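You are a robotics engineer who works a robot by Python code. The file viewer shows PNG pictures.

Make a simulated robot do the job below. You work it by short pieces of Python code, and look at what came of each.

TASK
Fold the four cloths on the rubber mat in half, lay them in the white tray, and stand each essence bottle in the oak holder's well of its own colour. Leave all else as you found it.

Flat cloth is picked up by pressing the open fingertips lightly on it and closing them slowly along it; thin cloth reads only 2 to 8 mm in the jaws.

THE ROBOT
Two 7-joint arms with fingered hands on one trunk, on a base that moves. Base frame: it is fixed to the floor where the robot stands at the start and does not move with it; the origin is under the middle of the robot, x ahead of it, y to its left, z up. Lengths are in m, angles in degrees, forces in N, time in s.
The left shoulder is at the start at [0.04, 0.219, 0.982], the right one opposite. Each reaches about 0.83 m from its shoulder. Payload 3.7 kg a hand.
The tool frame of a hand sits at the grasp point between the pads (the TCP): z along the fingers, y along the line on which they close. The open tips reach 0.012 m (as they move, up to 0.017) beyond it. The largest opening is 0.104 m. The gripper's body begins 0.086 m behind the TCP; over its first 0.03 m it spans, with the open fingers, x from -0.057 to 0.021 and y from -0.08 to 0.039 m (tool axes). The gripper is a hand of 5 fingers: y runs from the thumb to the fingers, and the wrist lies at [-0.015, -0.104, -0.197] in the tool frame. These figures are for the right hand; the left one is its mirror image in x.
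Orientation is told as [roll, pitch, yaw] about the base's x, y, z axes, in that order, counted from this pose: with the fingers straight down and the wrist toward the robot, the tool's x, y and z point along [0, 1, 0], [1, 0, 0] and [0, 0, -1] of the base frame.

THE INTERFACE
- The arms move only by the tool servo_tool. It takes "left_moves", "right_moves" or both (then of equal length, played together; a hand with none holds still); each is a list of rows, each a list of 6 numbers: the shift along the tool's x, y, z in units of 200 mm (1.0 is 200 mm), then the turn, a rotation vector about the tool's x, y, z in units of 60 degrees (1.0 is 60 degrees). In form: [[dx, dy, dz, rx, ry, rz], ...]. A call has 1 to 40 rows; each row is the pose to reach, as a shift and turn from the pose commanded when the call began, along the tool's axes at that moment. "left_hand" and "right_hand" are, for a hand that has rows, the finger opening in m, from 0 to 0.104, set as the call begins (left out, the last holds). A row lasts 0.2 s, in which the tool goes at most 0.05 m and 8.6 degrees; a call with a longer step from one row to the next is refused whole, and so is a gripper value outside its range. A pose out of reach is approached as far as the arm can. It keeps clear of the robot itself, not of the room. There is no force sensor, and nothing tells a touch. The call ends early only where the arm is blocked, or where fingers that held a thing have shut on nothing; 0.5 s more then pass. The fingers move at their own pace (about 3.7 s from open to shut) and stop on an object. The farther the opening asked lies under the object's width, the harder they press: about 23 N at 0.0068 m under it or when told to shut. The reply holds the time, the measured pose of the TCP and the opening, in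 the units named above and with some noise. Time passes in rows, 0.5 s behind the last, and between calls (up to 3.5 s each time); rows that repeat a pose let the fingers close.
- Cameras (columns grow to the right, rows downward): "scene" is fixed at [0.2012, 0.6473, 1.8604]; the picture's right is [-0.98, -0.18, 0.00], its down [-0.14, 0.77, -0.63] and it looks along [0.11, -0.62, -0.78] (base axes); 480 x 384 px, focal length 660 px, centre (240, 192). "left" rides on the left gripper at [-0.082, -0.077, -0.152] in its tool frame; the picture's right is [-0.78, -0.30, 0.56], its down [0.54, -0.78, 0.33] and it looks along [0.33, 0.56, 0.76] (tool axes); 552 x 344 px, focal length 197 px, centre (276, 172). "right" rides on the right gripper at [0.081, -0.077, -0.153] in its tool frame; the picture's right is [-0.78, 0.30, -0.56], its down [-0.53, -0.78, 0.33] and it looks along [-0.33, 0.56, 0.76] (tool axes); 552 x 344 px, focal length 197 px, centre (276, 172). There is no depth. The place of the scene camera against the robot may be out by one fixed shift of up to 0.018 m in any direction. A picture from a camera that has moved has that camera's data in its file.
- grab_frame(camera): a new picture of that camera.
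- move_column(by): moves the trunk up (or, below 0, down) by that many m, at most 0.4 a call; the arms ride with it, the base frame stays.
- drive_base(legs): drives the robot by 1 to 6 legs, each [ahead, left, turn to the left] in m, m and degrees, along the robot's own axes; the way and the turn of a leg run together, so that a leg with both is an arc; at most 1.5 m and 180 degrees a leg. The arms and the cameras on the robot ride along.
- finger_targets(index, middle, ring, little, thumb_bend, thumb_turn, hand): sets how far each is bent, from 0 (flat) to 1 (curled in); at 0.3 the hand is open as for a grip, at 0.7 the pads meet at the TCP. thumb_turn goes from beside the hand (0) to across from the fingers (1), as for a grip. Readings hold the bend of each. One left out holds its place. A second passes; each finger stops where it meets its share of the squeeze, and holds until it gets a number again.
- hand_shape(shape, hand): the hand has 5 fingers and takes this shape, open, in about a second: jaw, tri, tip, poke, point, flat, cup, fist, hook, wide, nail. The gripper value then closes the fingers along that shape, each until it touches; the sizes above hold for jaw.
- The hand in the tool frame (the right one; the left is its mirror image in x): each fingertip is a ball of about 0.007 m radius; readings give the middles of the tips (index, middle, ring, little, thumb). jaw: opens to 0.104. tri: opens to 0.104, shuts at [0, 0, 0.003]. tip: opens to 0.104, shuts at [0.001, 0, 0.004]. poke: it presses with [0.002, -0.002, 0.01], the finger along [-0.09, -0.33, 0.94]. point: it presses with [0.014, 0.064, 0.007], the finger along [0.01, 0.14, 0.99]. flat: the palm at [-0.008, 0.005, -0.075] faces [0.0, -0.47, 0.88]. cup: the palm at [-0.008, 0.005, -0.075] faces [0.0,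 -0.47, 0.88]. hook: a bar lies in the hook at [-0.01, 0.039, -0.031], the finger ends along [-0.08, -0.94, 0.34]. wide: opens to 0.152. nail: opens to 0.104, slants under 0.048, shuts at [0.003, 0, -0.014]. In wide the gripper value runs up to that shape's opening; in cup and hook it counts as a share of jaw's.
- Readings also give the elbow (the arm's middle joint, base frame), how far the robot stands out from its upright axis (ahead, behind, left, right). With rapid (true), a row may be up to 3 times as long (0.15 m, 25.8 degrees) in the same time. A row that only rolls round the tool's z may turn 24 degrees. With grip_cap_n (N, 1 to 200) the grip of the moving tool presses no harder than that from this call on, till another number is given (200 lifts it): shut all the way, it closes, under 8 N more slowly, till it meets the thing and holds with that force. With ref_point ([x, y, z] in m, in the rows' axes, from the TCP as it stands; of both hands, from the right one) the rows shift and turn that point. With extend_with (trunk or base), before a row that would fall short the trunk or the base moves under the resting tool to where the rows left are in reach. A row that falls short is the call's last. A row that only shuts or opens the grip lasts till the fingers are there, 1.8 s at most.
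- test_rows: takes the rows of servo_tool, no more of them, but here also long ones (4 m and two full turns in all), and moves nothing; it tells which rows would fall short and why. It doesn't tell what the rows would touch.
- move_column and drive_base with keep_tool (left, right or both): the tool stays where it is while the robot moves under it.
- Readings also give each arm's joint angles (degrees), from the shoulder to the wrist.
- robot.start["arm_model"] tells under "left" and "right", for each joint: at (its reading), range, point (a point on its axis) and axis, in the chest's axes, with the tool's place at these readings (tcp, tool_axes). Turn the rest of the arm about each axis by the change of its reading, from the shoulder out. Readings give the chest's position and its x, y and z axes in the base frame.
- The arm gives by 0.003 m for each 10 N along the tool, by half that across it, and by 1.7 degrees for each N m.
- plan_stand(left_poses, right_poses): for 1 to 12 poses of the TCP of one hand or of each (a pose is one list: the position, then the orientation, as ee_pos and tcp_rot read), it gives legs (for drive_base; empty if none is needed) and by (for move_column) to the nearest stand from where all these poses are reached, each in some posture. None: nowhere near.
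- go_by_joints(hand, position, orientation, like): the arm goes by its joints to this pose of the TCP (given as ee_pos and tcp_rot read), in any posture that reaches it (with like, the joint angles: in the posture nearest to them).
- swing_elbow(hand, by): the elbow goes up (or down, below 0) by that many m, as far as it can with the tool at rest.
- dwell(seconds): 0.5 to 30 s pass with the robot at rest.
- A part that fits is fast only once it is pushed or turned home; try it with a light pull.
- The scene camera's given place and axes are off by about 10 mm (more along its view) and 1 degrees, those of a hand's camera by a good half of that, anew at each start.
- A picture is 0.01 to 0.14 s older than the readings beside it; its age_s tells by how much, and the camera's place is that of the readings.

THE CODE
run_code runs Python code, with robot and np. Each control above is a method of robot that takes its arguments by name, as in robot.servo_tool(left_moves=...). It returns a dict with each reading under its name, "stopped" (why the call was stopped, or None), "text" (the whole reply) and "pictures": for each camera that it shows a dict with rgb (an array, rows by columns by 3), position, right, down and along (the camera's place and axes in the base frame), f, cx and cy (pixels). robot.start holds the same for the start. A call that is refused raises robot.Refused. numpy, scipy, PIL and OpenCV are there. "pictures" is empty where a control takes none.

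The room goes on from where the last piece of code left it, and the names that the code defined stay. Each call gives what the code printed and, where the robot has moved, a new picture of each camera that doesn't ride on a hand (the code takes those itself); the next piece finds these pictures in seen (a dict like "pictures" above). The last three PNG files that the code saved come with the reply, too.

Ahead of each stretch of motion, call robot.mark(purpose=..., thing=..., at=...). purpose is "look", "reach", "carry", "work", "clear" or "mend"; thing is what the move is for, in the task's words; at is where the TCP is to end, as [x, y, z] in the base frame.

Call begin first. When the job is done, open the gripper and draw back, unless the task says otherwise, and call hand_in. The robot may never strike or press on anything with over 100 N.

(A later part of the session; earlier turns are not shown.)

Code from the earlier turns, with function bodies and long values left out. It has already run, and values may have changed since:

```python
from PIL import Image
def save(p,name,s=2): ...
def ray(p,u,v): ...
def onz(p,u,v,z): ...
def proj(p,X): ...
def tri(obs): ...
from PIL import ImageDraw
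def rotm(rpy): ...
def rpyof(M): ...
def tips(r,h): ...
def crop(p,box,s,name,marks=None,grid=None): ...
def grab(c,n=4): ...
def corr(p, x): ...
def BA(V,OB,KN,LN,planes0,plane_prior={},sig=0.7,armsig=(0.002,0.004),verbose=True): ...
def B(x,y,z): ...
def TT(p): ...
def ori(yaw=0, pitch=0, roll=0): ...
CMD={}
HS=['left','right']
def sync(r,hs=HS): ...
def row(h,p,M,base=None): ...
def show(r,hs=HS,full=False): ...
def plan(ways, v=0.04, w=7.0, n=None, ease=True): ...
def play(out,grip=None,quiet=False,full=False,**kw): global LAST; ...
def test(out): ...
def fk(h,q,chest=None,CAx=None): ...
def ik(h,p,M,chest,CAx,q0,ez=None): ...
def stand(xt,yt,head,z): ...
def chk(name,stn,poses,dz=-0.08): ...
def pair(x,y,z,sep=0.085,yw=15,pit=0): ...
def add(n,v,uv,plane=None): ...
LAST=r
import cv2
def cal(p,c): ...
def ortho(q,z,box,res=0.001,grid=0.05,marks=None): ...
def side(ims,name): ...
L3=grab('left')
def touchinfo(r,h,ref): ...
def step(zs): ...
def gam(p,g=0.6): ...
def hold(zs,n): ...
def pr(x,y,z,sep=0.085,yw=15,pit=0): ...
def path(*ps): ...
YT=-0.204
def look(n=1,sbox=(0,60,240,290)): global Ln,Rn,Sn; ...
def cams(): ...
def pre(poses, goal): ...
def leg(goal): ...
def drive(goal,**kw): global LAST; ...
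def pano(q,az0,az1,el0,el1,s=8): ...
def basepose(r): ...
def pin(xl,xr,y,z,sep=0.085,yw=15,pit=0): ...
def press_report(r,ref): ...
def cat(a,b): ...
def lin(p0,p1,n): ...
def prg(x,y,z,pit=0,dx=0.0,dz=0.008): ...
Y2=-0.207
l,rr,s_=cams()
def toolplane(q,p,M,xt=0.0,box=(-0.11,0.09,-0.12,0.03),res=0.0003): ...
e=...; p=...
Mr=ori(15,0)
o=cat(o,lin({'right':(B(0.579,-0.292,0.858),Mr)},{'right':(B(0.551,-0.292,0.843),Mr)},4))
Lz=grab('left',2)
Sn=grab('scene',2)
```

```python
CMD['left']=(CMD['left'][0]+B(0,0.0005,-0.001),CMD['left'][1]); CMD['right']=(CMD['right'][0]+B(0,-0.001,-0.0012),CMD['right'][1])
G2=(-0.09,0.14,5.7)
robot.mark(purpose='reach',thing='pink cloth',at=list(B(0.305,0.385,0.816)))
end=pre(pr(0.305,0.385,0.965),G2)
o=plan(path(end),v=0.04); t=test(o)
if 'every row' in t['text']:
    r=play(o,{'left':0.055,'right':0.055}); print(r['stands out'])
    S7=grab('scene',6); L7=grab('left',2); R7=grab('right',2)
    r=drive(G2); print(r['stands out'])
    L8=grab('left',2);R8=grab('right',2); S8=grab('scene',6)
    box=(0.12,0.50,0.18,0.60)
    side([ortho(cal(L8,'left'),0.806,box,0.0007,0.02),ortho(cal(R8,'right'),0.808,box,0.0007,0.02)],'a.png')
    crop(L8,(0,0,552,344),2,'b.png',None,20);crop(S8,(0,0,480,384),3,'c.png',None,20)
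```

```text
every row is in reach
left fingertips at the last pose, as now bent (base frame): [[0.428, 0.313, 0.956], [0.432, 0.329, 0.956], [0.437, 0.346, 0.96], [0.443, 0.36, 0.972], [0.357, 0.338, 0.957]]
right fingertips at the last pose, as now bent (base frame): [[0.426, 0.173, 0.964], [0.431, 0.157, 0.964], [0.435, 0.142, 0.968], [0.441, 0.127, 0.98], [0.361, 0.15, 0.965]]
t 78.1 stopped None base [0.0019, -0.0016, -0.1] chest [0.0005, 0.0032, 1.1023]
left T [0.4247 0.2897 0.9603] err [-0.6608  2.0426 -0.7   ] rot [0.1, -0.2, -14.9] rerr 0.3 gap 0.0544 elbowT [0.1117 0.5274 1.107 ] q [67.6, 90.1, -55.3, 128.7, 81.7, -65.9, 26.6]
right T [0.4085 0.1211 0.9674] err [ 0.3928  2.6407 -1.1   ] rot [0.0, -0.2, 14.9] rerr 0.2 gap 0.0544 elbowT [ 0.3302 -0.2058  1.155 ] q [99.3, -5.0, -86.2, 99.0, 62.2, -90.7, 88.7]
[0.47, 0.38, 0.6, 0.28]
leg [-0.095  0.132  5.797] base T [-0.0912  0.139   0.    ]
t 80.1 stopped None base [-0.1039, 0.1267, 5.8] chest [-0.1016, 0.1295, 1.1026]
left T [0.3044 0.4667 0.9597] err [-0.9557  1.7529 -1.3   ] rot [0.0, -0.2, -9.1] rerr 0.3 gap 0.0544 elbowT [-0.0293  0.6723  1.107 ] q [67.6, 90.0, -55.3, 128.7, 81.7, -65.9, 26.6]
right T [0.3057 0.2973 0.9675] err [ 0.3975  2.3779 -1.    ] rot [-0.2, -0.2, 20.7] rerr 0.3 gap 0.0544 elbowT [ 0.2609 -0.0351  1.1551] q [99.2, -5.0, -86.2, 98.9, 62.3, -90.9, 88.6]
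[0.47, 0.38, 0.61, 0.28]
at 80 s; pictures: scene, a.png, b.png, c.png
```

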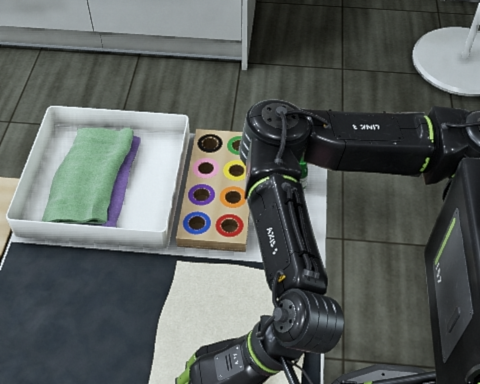

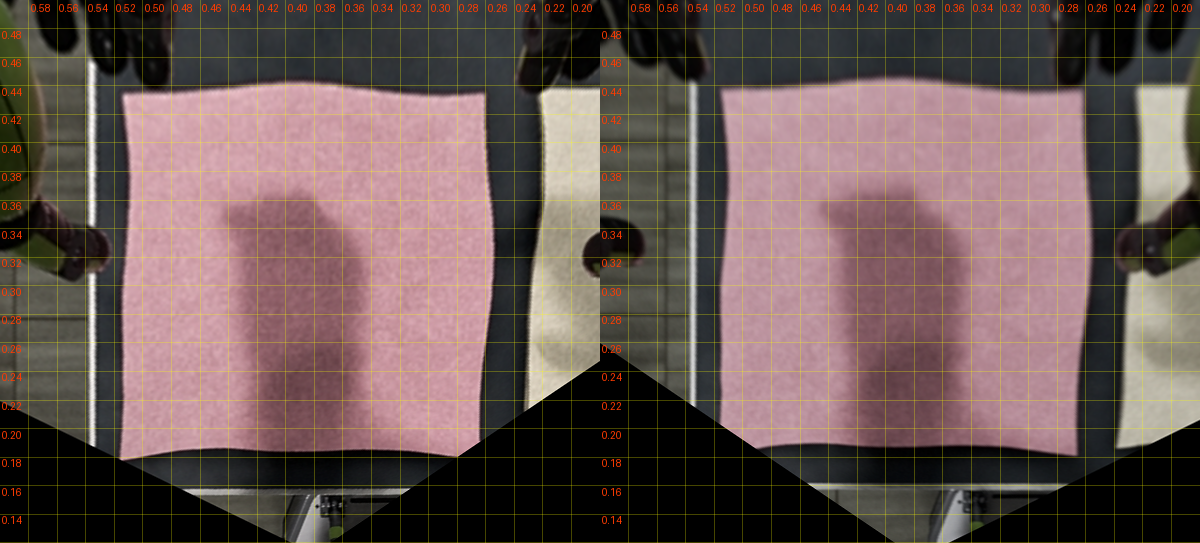

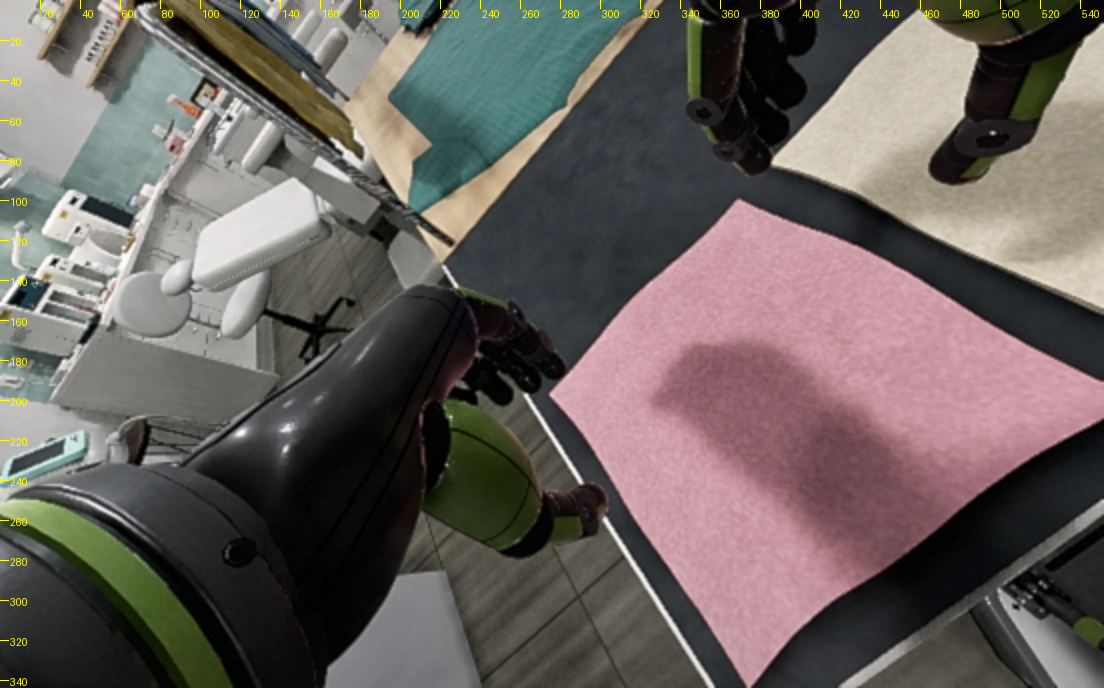

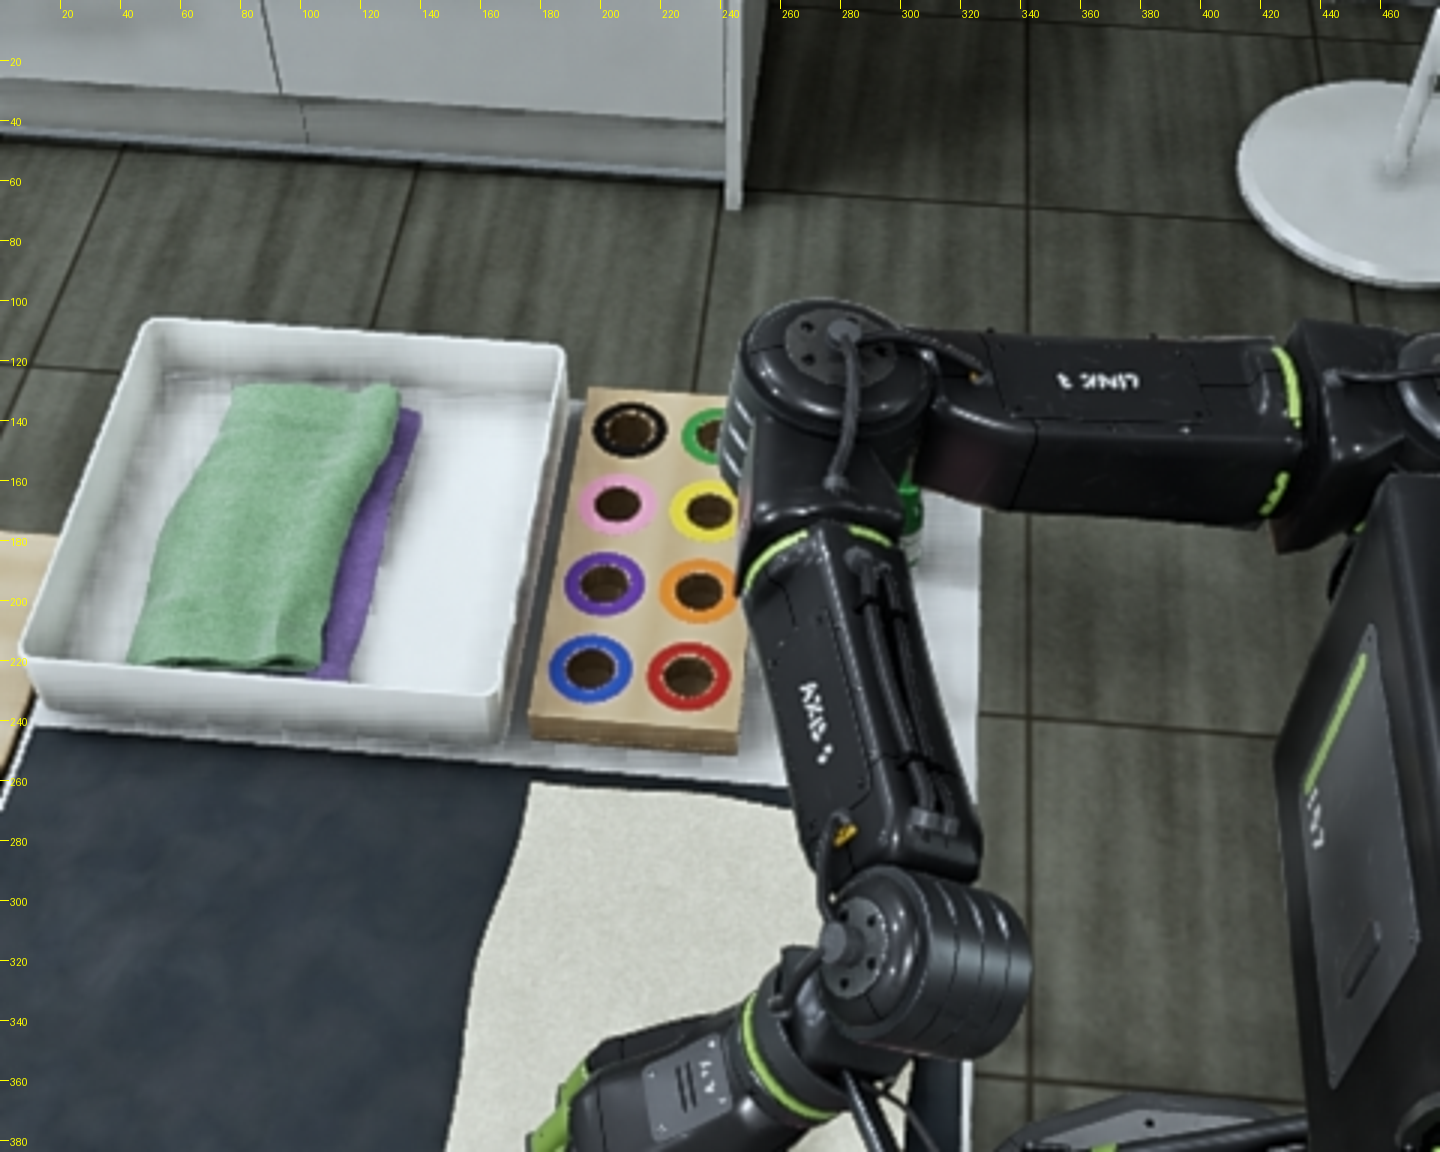

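```python
for h in HS: CMD[h]=(CMD[h][0]+B(0,0.002,-0.0011),CMD[h][1])
PP=(0.310,0.311,0.385)
o=cat(plan(path(pin(*PP,0.88),pin(*PP,0.828)),v=0.035),lin(pin(*PP,0.828),pin(*PP,0.8175),2)); t=test(o)
ref=LAST; r=play(o); press_report(r,ref)
Ln=grab('left',2);Rn=grab('right',2)
crop(gam(Ln),(330,10,552,140),6,'a.png',None,20);crop(gam(Rn),(20,10,242,140),6,'b.png',None,20)
print(np.mean([grab('left',1)['position'] for i in range(3)],0))
```

```text
every row is in reach
left fingertips at the last pose, as now bent (base frame): [[0.294, 0.485, 0.81], [0.298, 0.502, 0.81], [0.302, 0.519, 0.814], [0.305, 0.533, 0.826], [0.227, 0.502, 0.81]]
right fingertips at the last pose, as now bent (base frame): [[0.31, 0.346, 0.817], [0.317, 0.33, 0.817], [0.323, 0.315, 0.821], [0.331, 0.301, 0.833], [0.248, 0.315, 0.818]]
t 82.8 stopped None base [-0.1039, 0.1266, 5.8] chest [-0.1019, 0.1288, 1.1024]
left T [0.3097 0.4691 0.8157] err [-0.2819 -0.9419  2.2   ] rot [-0.1, -0.3, -8.8] rerr 0.4 gap 0.0554 elbowT [-0.0204  0.6714  1.0891] q [51.5, 87.8, -70.0, 125.6, 56.4, -43.3, 35.9]
right T [0.3111 0.2984 0.8215] err [ 0.0731 -1.6204  0.5   ] rot [-0.2, -0.1, 21.3] rerr 0.3 gap 0.0547 elbowT [ 0.2546 -0.0366  1.022 ] q [75.3, -4.9, -92.6, 96.7, 38.2, -88.2, 86.7]
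left 0.8135 dz 2.2 dy [ 1.  -1.9  0.   0.   0. ] dzt [0.8 0.3 0.  0.  0. ] gap 0.0554
right 0.8210 dz 0.5 dy [0. 0. 0. 0. 0.] dzt [0. 0. 0. 0. 0.] gap 0.0547
[0.1728 0.4293 0.9674]
at 83 s; pictures: scene, a.png, b.png
```

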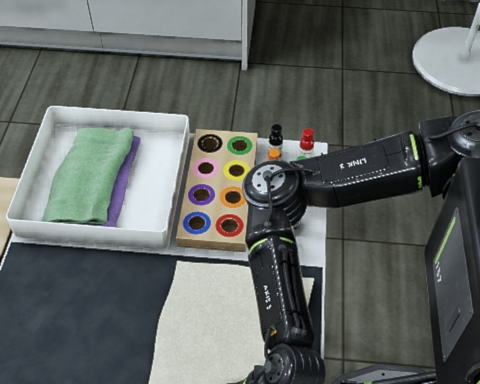

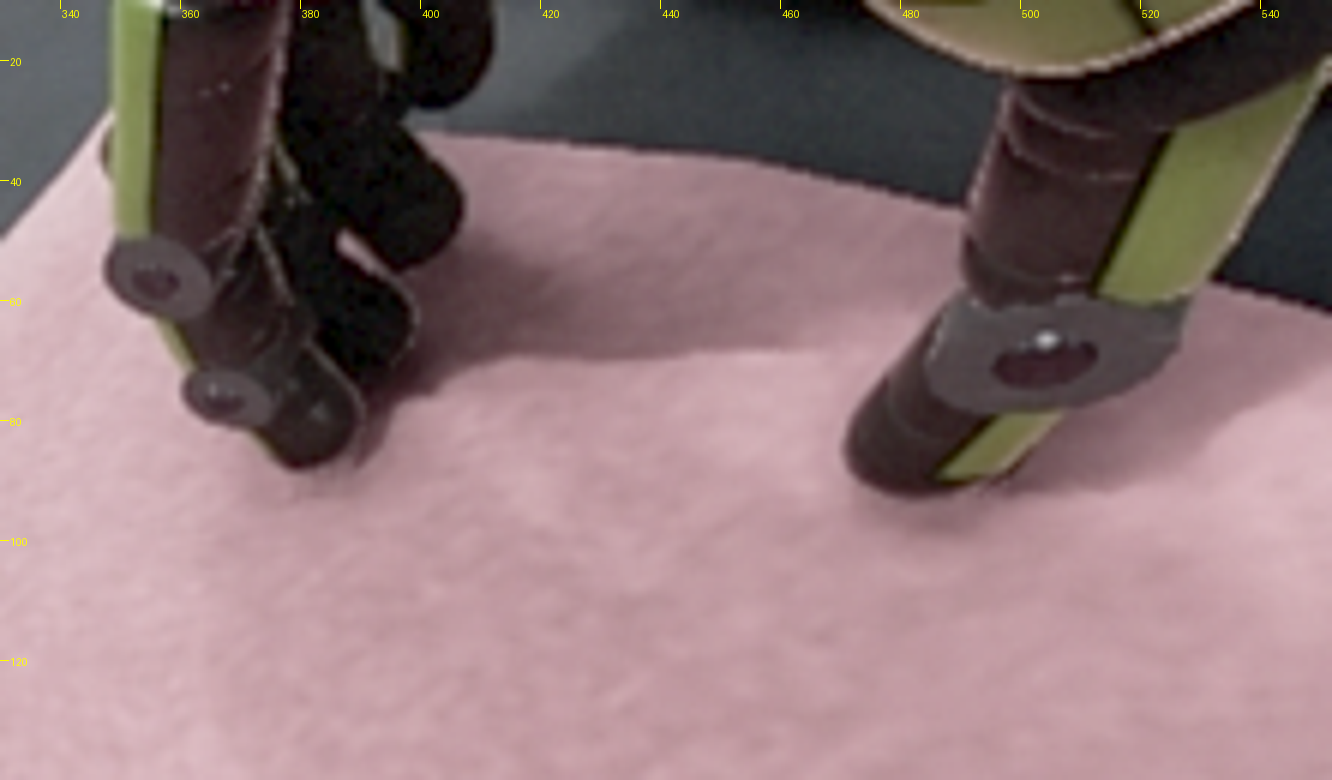

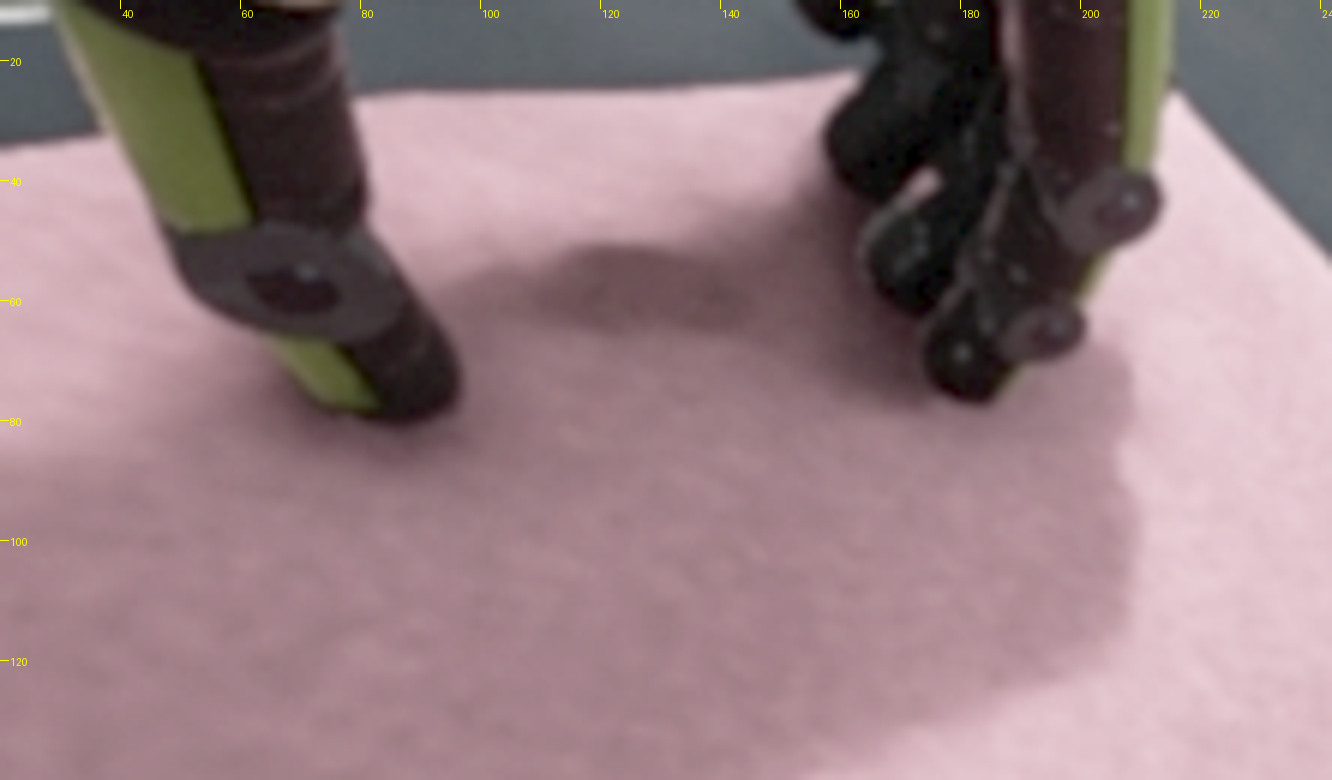

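```python
robot.mark(purpose='work',thing='pink cloth',at=list(B(0.31,0.385,0.817)))
r=play(hold({'left':0.814,'right':0.82},11),{'left':0.0,'right':0.0},full=True)
def pinchview():
    global Ln,Rn
    Ln=grab('left',1);Rn=grab('right',1)
    crop(gam(Ln,0.8),(150,0,552,344),3,'a.png',None,20);crop(gam(Rn,0.8),(0,0,402,344),3,'b.png',None,20)
    side([ortho(cal(Ln,'left'),0.8055,box,0.0007,0.02),ortho(cal(Rn,'right'),0.8085,box,0.0007,0.02)],'c.png')
pinchview()
```

```text
t 87.8 stopped None base [-0.1039, 0.1266, 5.8] chest [-0.1021, 0.1281, 1.1024]
left T [0.3103 0.4667 0.8178] err [ 0.2857 -3.31    3.8   ] rot [-0.4, -0.6, -8.9] rerr 0.7 gap 0.0 elbowT [-0.0204  0.6714  1.0891] q [51.6, 87.8, -69.9, 125.8, 56.5, -43.1, 36.1]
    [0.7, 0.71, 0.72, 0.72, 0.63, 1.0] [[-0.0065, 0.0006, 0.0036], [0.013, 0.0015, 0.005], [0.0282, -0.0006, -0.0008], [0.0425, 0.0021, -0.0118], [0.0001, -0.0154, 0.002]]
right T [0.3118 0.299  0.8219] err [ 0.8391 -0.9934  1.9   ] rot [0.0, -0.2, 21.3] rerr 0.3 gap 0.0 elbowT [ 0.2546 -0.0356  1.022 ] q [75.2, -5.0, -92.5, 96.4, 38.1, -88.0, 86.6]
    [0.69, 0.7, 0.71, 0.71, 0.71, 1.0] [[0.0068, 0.0076, 0.0043], [-0.0119, 0.0061, 0.0047], [-0.0277, 0.002, 0.0004], [-0.0419, 0.0044, -0.0117], [-0.0003, -0.0064, 0.0026]]
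at 88 s; pictures: scene, a.png, b.png, c.png
```

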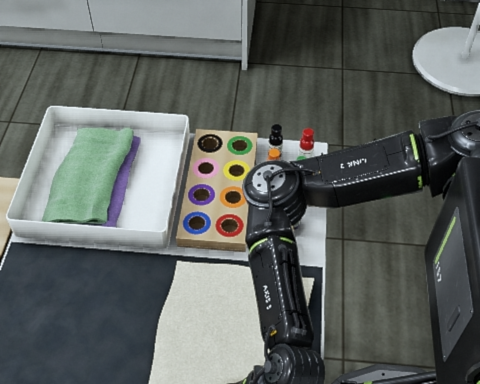

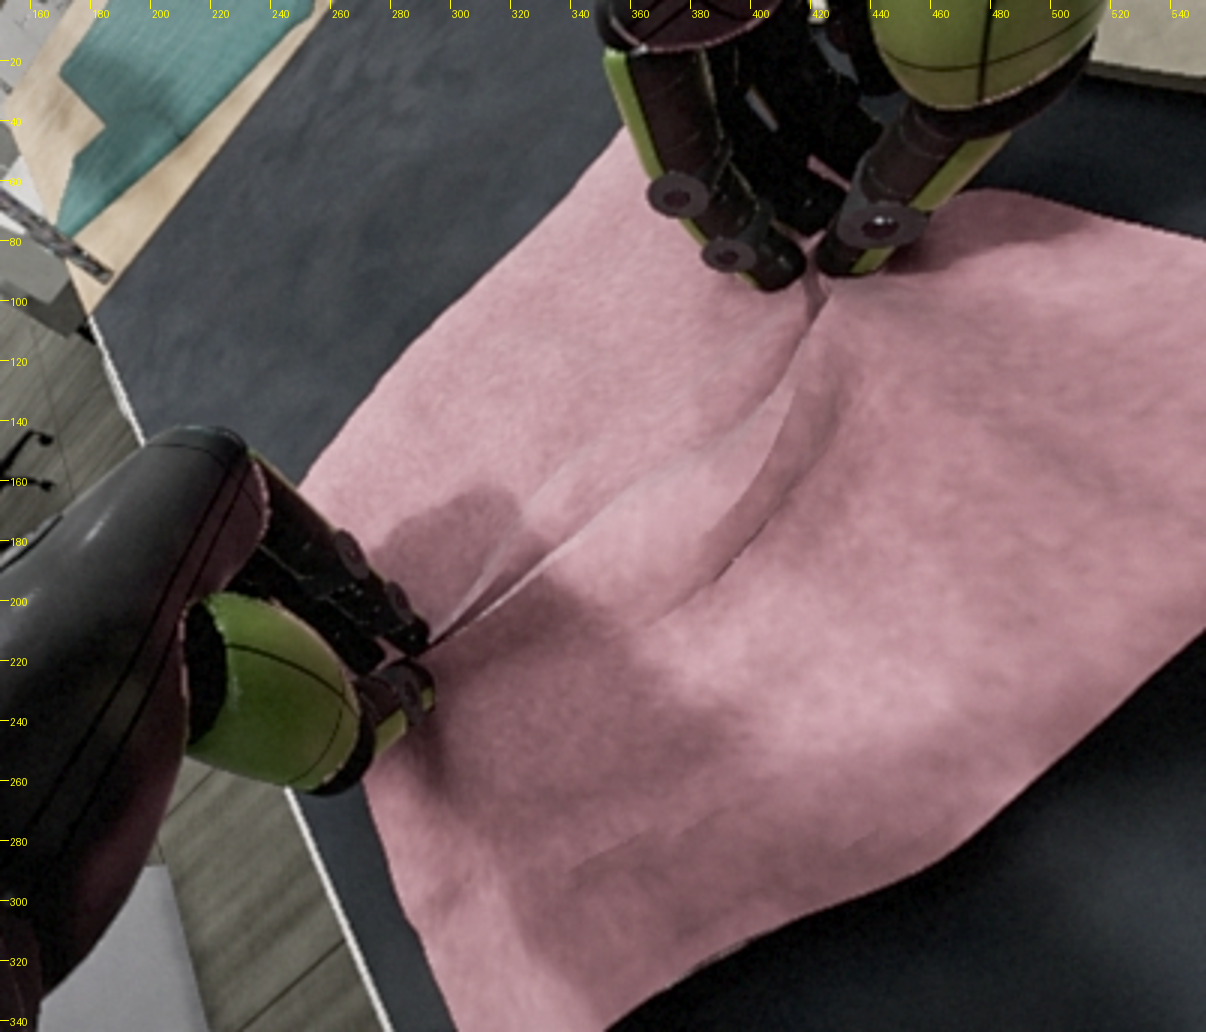

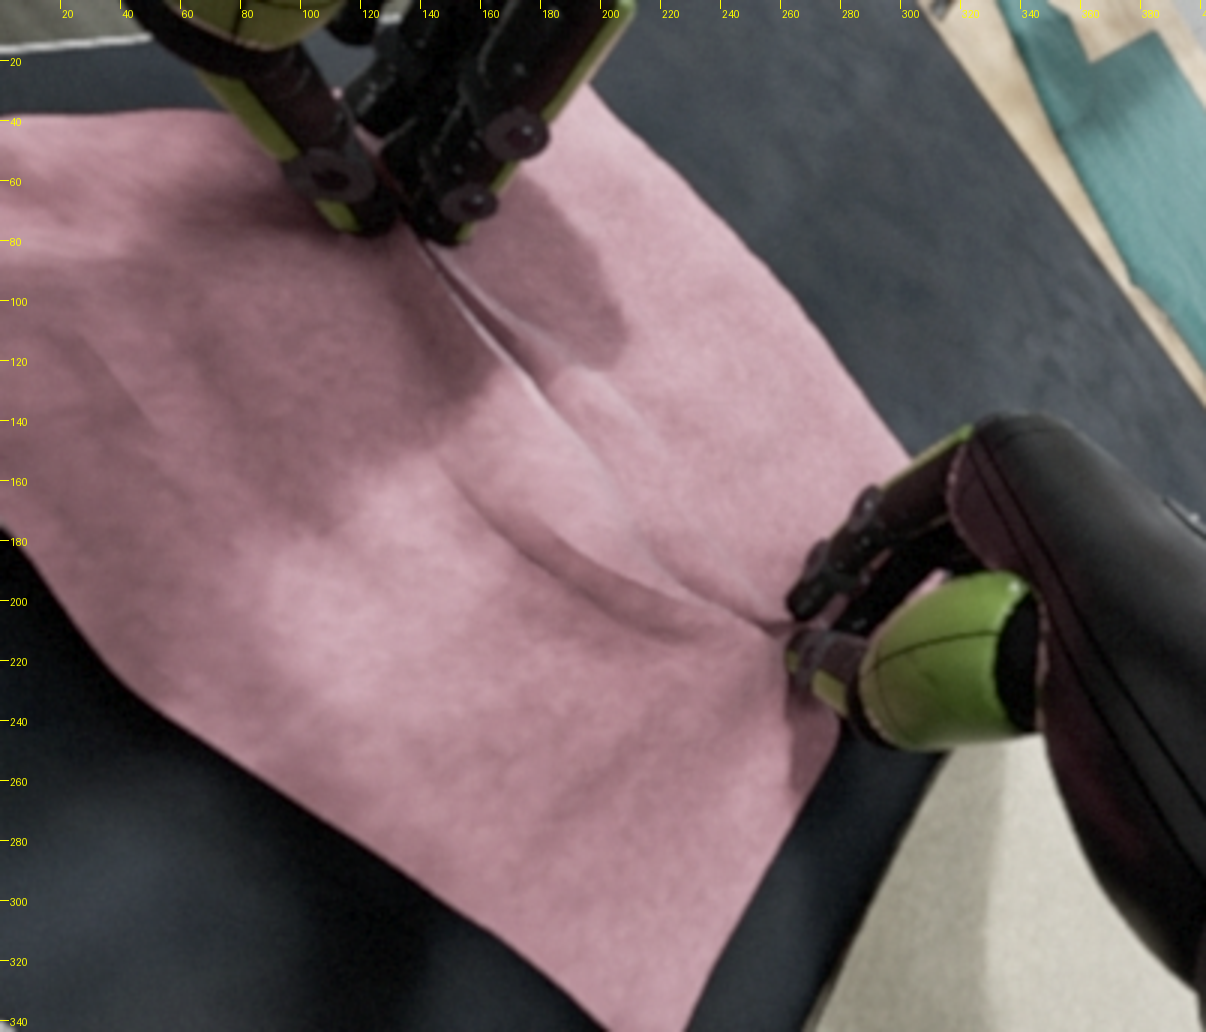

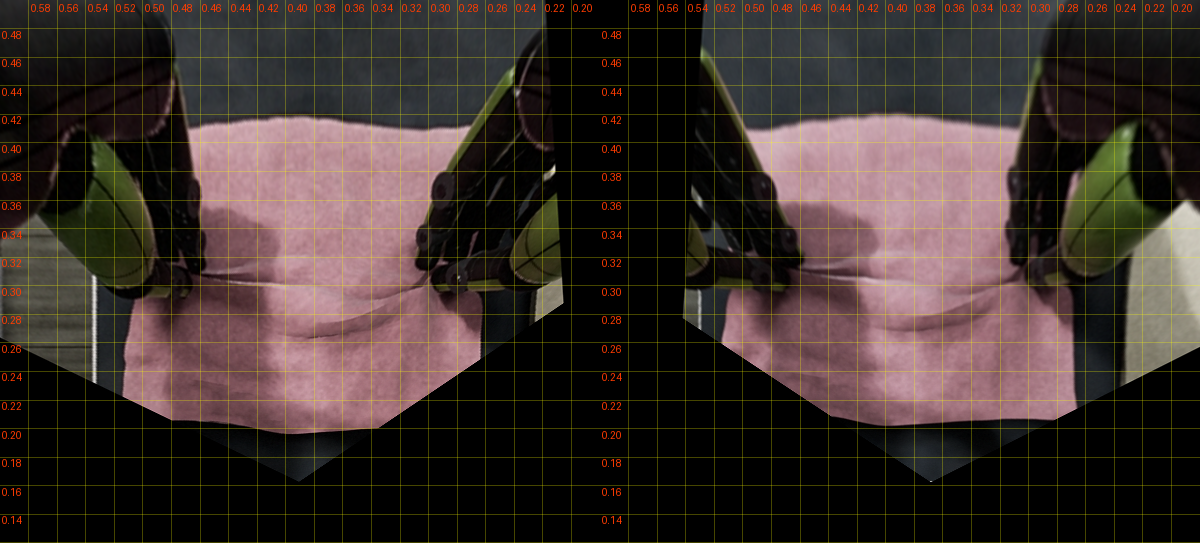

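```python
r=play(lin(dict(CMD),pin(0.312,0.313,0.385,0.862),4),full=True)
pinchview()
```

```text
t 89.1 stopped None base [-0.1039, 0.1267, 5.8] chest [-0.1015, 0.1292, 1.1023]
left T [0.3105 0.4676 0.8571] err [-1.5254 -2.4244 -0.9   ] rot [-0.3, -0.2, -8.8] rerr 0.4 gap 0.0 elbowT [-0.0274  0.6722  1.0979] q [55.3, 89.5, -65.5, 127.7, 64.6, -48.9, 32.3]
    [0.7, 0.71, 0.72, 0.72, 0.63, 1.0] [[-0.0065, 0.0006, 0.0036], [0.014, 0.0019, 0.0049], [0.0282, -0.0006, -0.0008], [0.0425, 0.0021, -0.0118], [0.0002, -0.0145, 0.0015]]
right T [0.3132 0.2994 0.8647] err [ 0.1824 -0.625  -0.8   ] rot [0.0, 0.0, 21.3] rerr 0.3 gap 0.0 elbowT [ 0.2588 -0.0349  1.0421] q [78.6, -5.1, -87.6, 98.0, 42.1, -91.9, 84.6]
    [0.69, 0.7, 0.71, 0.71, 0.72, 1.0] [[0.0073, 0.0093, 0.0041], [-0.0119, 0.0061, 0.0047], [-0.0277, 0.002, 0.0004], [-0.0419, 0.0044, -0.0117], [0.0011, -0.0064, 0.0026]]
at 89 s; pictures: scene, a.png, b.png, c.png
```

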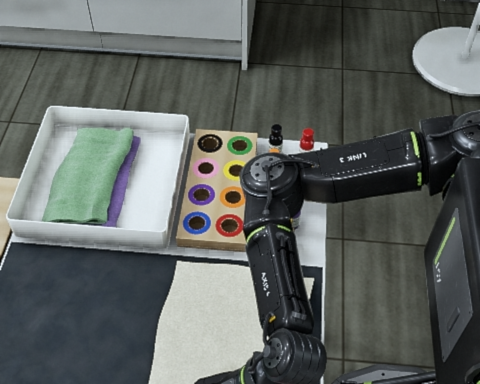

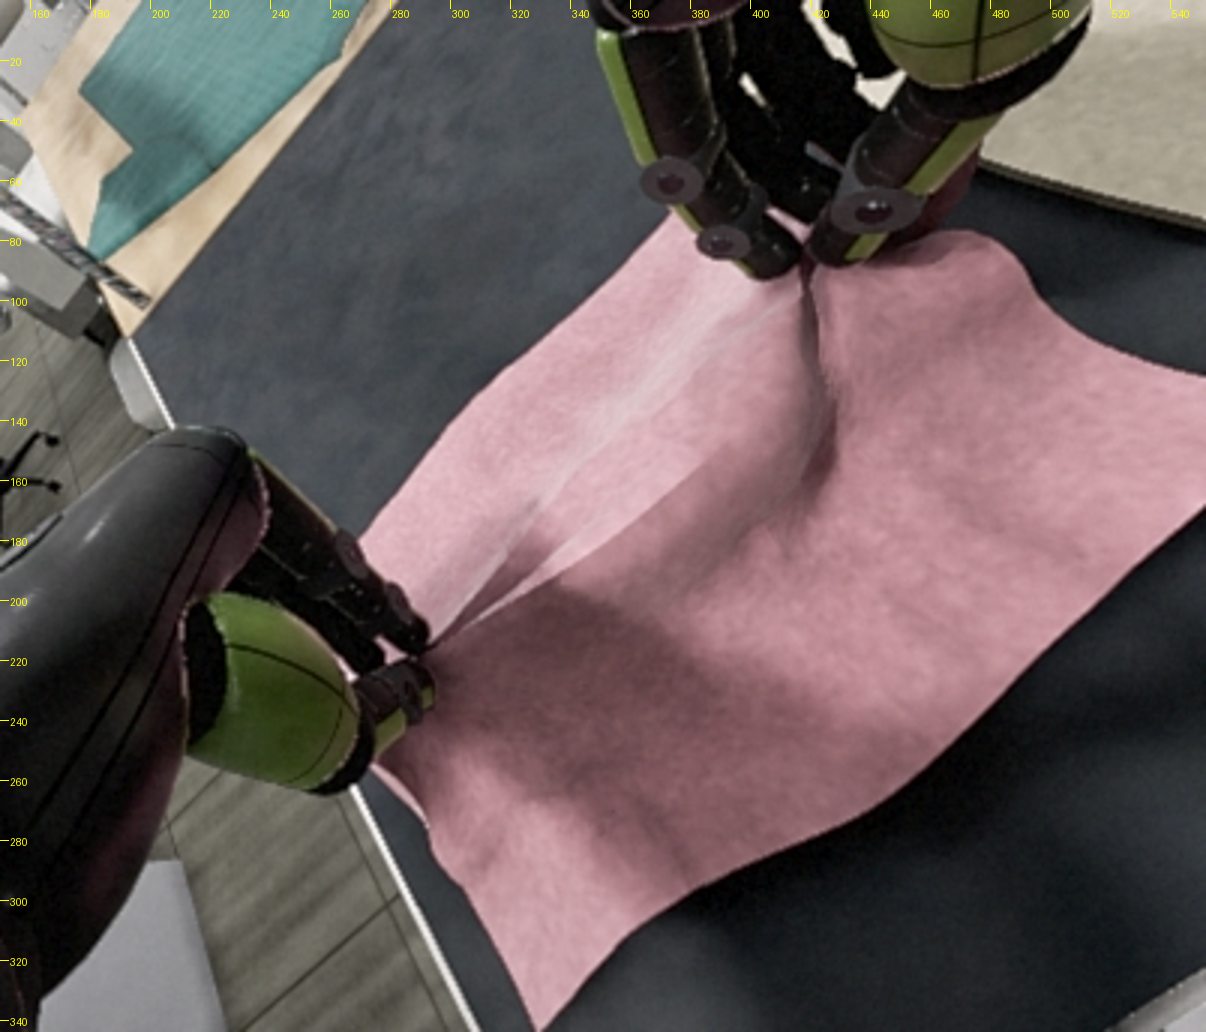

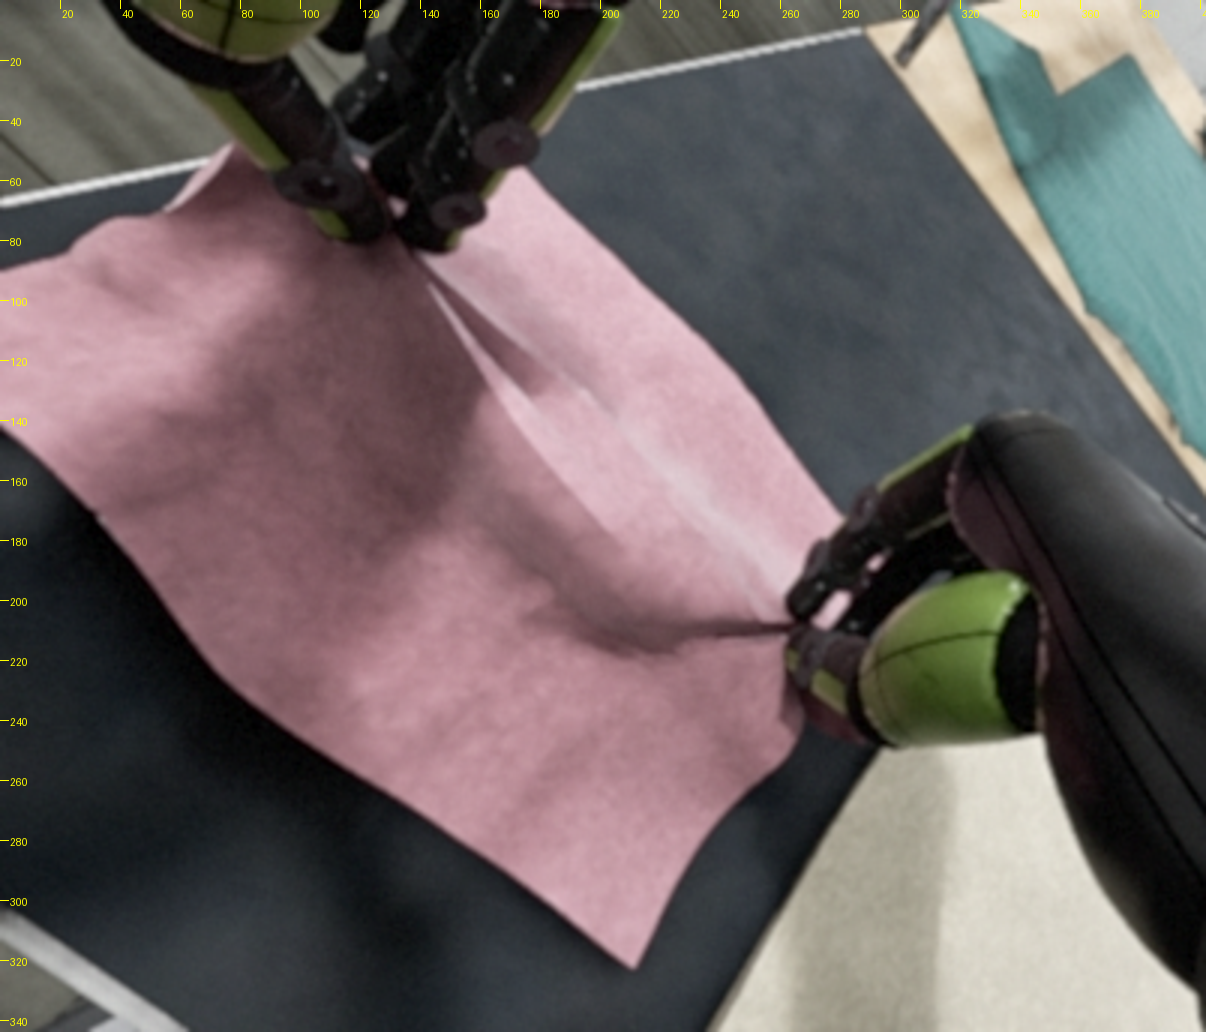

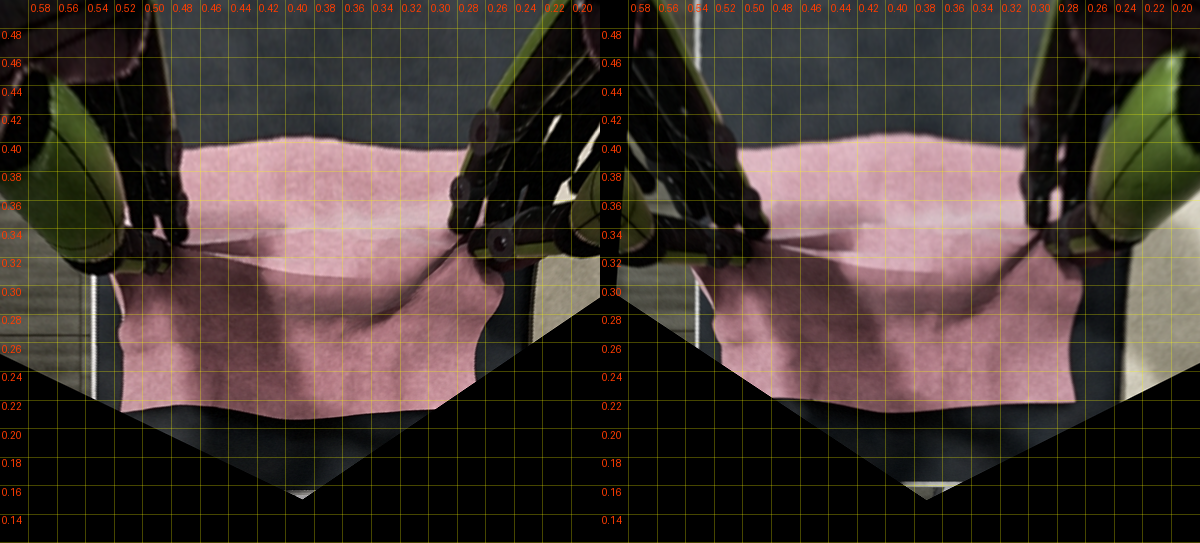

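```python
H2=(-0.085,0.0,0.0)
robot.mark(purpose='work',thing='pink cloth',at=list(B(0.325,0.385,0.985)))
r=play(plan(path(pin(0.325,0.326,0.385,0.985)),v=0.025))
robot.mark(purpose='carry',thing='pink cloth',at=list(B(0.515,YT,0.84)))
end=pre(pr(0.615,YT,1.003,pit=18),H2); print({h:TT(end[h][0]) for h in HS})
o=plan(path(pr(0.45,0.24,1.0,pit=7),end),v=0.033); t=test(o)
if 'every row' in t['text']:
    r=play(o); 
    if not r['stopped']:
        r=drive(H2); print(r['left_bend'],r['right_bend'])
look()
```

```text
t 90.9 stopped None base [-0.1039, 0.1266, 5.8] chest [-0.1012, 0.1292, 1.1021]
left T [0.3246 0.4681 0.9797] err [-0.4059 -1.9242 -1.3   ] rot [-0.2, -0.2, -8.7] rerr 0.4 gap 0.0 elbowT [-0.0055  0.67    1.0999] q [69.9, 85.3, -52.8, 124.0, 82.8, -71.1, 25.5]
right T [0.3263 0.2999 0.9873] err [ 0.2969 -0.125  -1.2   ] rot [-0.1, 0.0, 21.3] rerr 0.3 gap 0.0 elbowT [ 0.2589 -0.0368  1.17  ] q [102.0, -4.8, -85.7, 94.2, 65.2, -88.3, 83.9]
{'left': array([0.6175, 0.0898, 0.999 ]), 'right': array([ 0.6344, -0.0794,  1.0065])}
every row is in reach
left fingertips at the last pose, as now bent (base frame): [[0.608, 0.144, 0.996], [0.61, 0.164, 0.997], [0.607, 0.178, 1.002], [0.606, 0.192, 1.016], [0.593, 0.151, 0.994]]
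right fingertips at the last pose, as now bent (base frame): [[0.645, -0.007, 1.007], [0.65, -0.026, 1.007], [0.653, -0.041, 1.012], [0.657, -0.054, 1.025], [0.635, -0.019, 1.004]]
t 94.9 stopped None base [-0.1039, 0.1266, 5.8] chest [-0.0983, 0.1253, 1.1021]
left T [0.6177 0.0868 1.0003] err [ 0.1786 -3.0028  1.3   ] rot [4.9, -17.6, -4.4] rerr 0.3 gap 0.0 elbowT [0.2682 0.331  1.099 ] q [88.2, -1.0, -72.5, 53.4, 36.5, -65.6, 46.3]
right T [ 0.6352 -0.0822  1.0071] err [ 0.7839 -2.8188  0.6   ] rot [-4.9, -17.5, 27.1] rerr 0.2 gap 0.0 elbowT [ 0.2179 -0.2549  1.1241] q [94.1, 36.3, -84.4, 64.2, 76.2, -45.1, 10.2]
leg [ 0.01  -0.134 -5.705] base T [-0.085  -0.0013  0.    ]
t 96.9 stopped None base [-0.0854, -0.007, 0.0] chest [-0.0815, -0.0097, 1.102]
left T [ 0.6126 -0.1195  0.9997] err [-0.1996 -2.9026  0.7   ] rot [5.1, -17.6, -10.2] rerr 0.4 gap 0.0 elbowT [0.2892 0.159  1.098 ] q [88.2, -1.0, -72.6, 53.5, 36.4, -65.7, 46.4]
right T [ 0.6128 -0.2894  1.0075] err [ 0.2178 -2.7654  1.    ] rot [-4.9, -17.6, 21.3] rerr 0.3 gap 0.0 elbowT [ 0.1803 -0.419   1.1239] q [94.1, 36.4, -84.4, 64.4, 76.1, -45.1, 10.4]
[0.7, 0.7, 0.72, 0.72, 0.64, 1.0] [0.69, 0.7, 0.71, 0.71, 0.72, 1.0]
at 97 s; pictures: scene, a.png, b.png, c.png
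```

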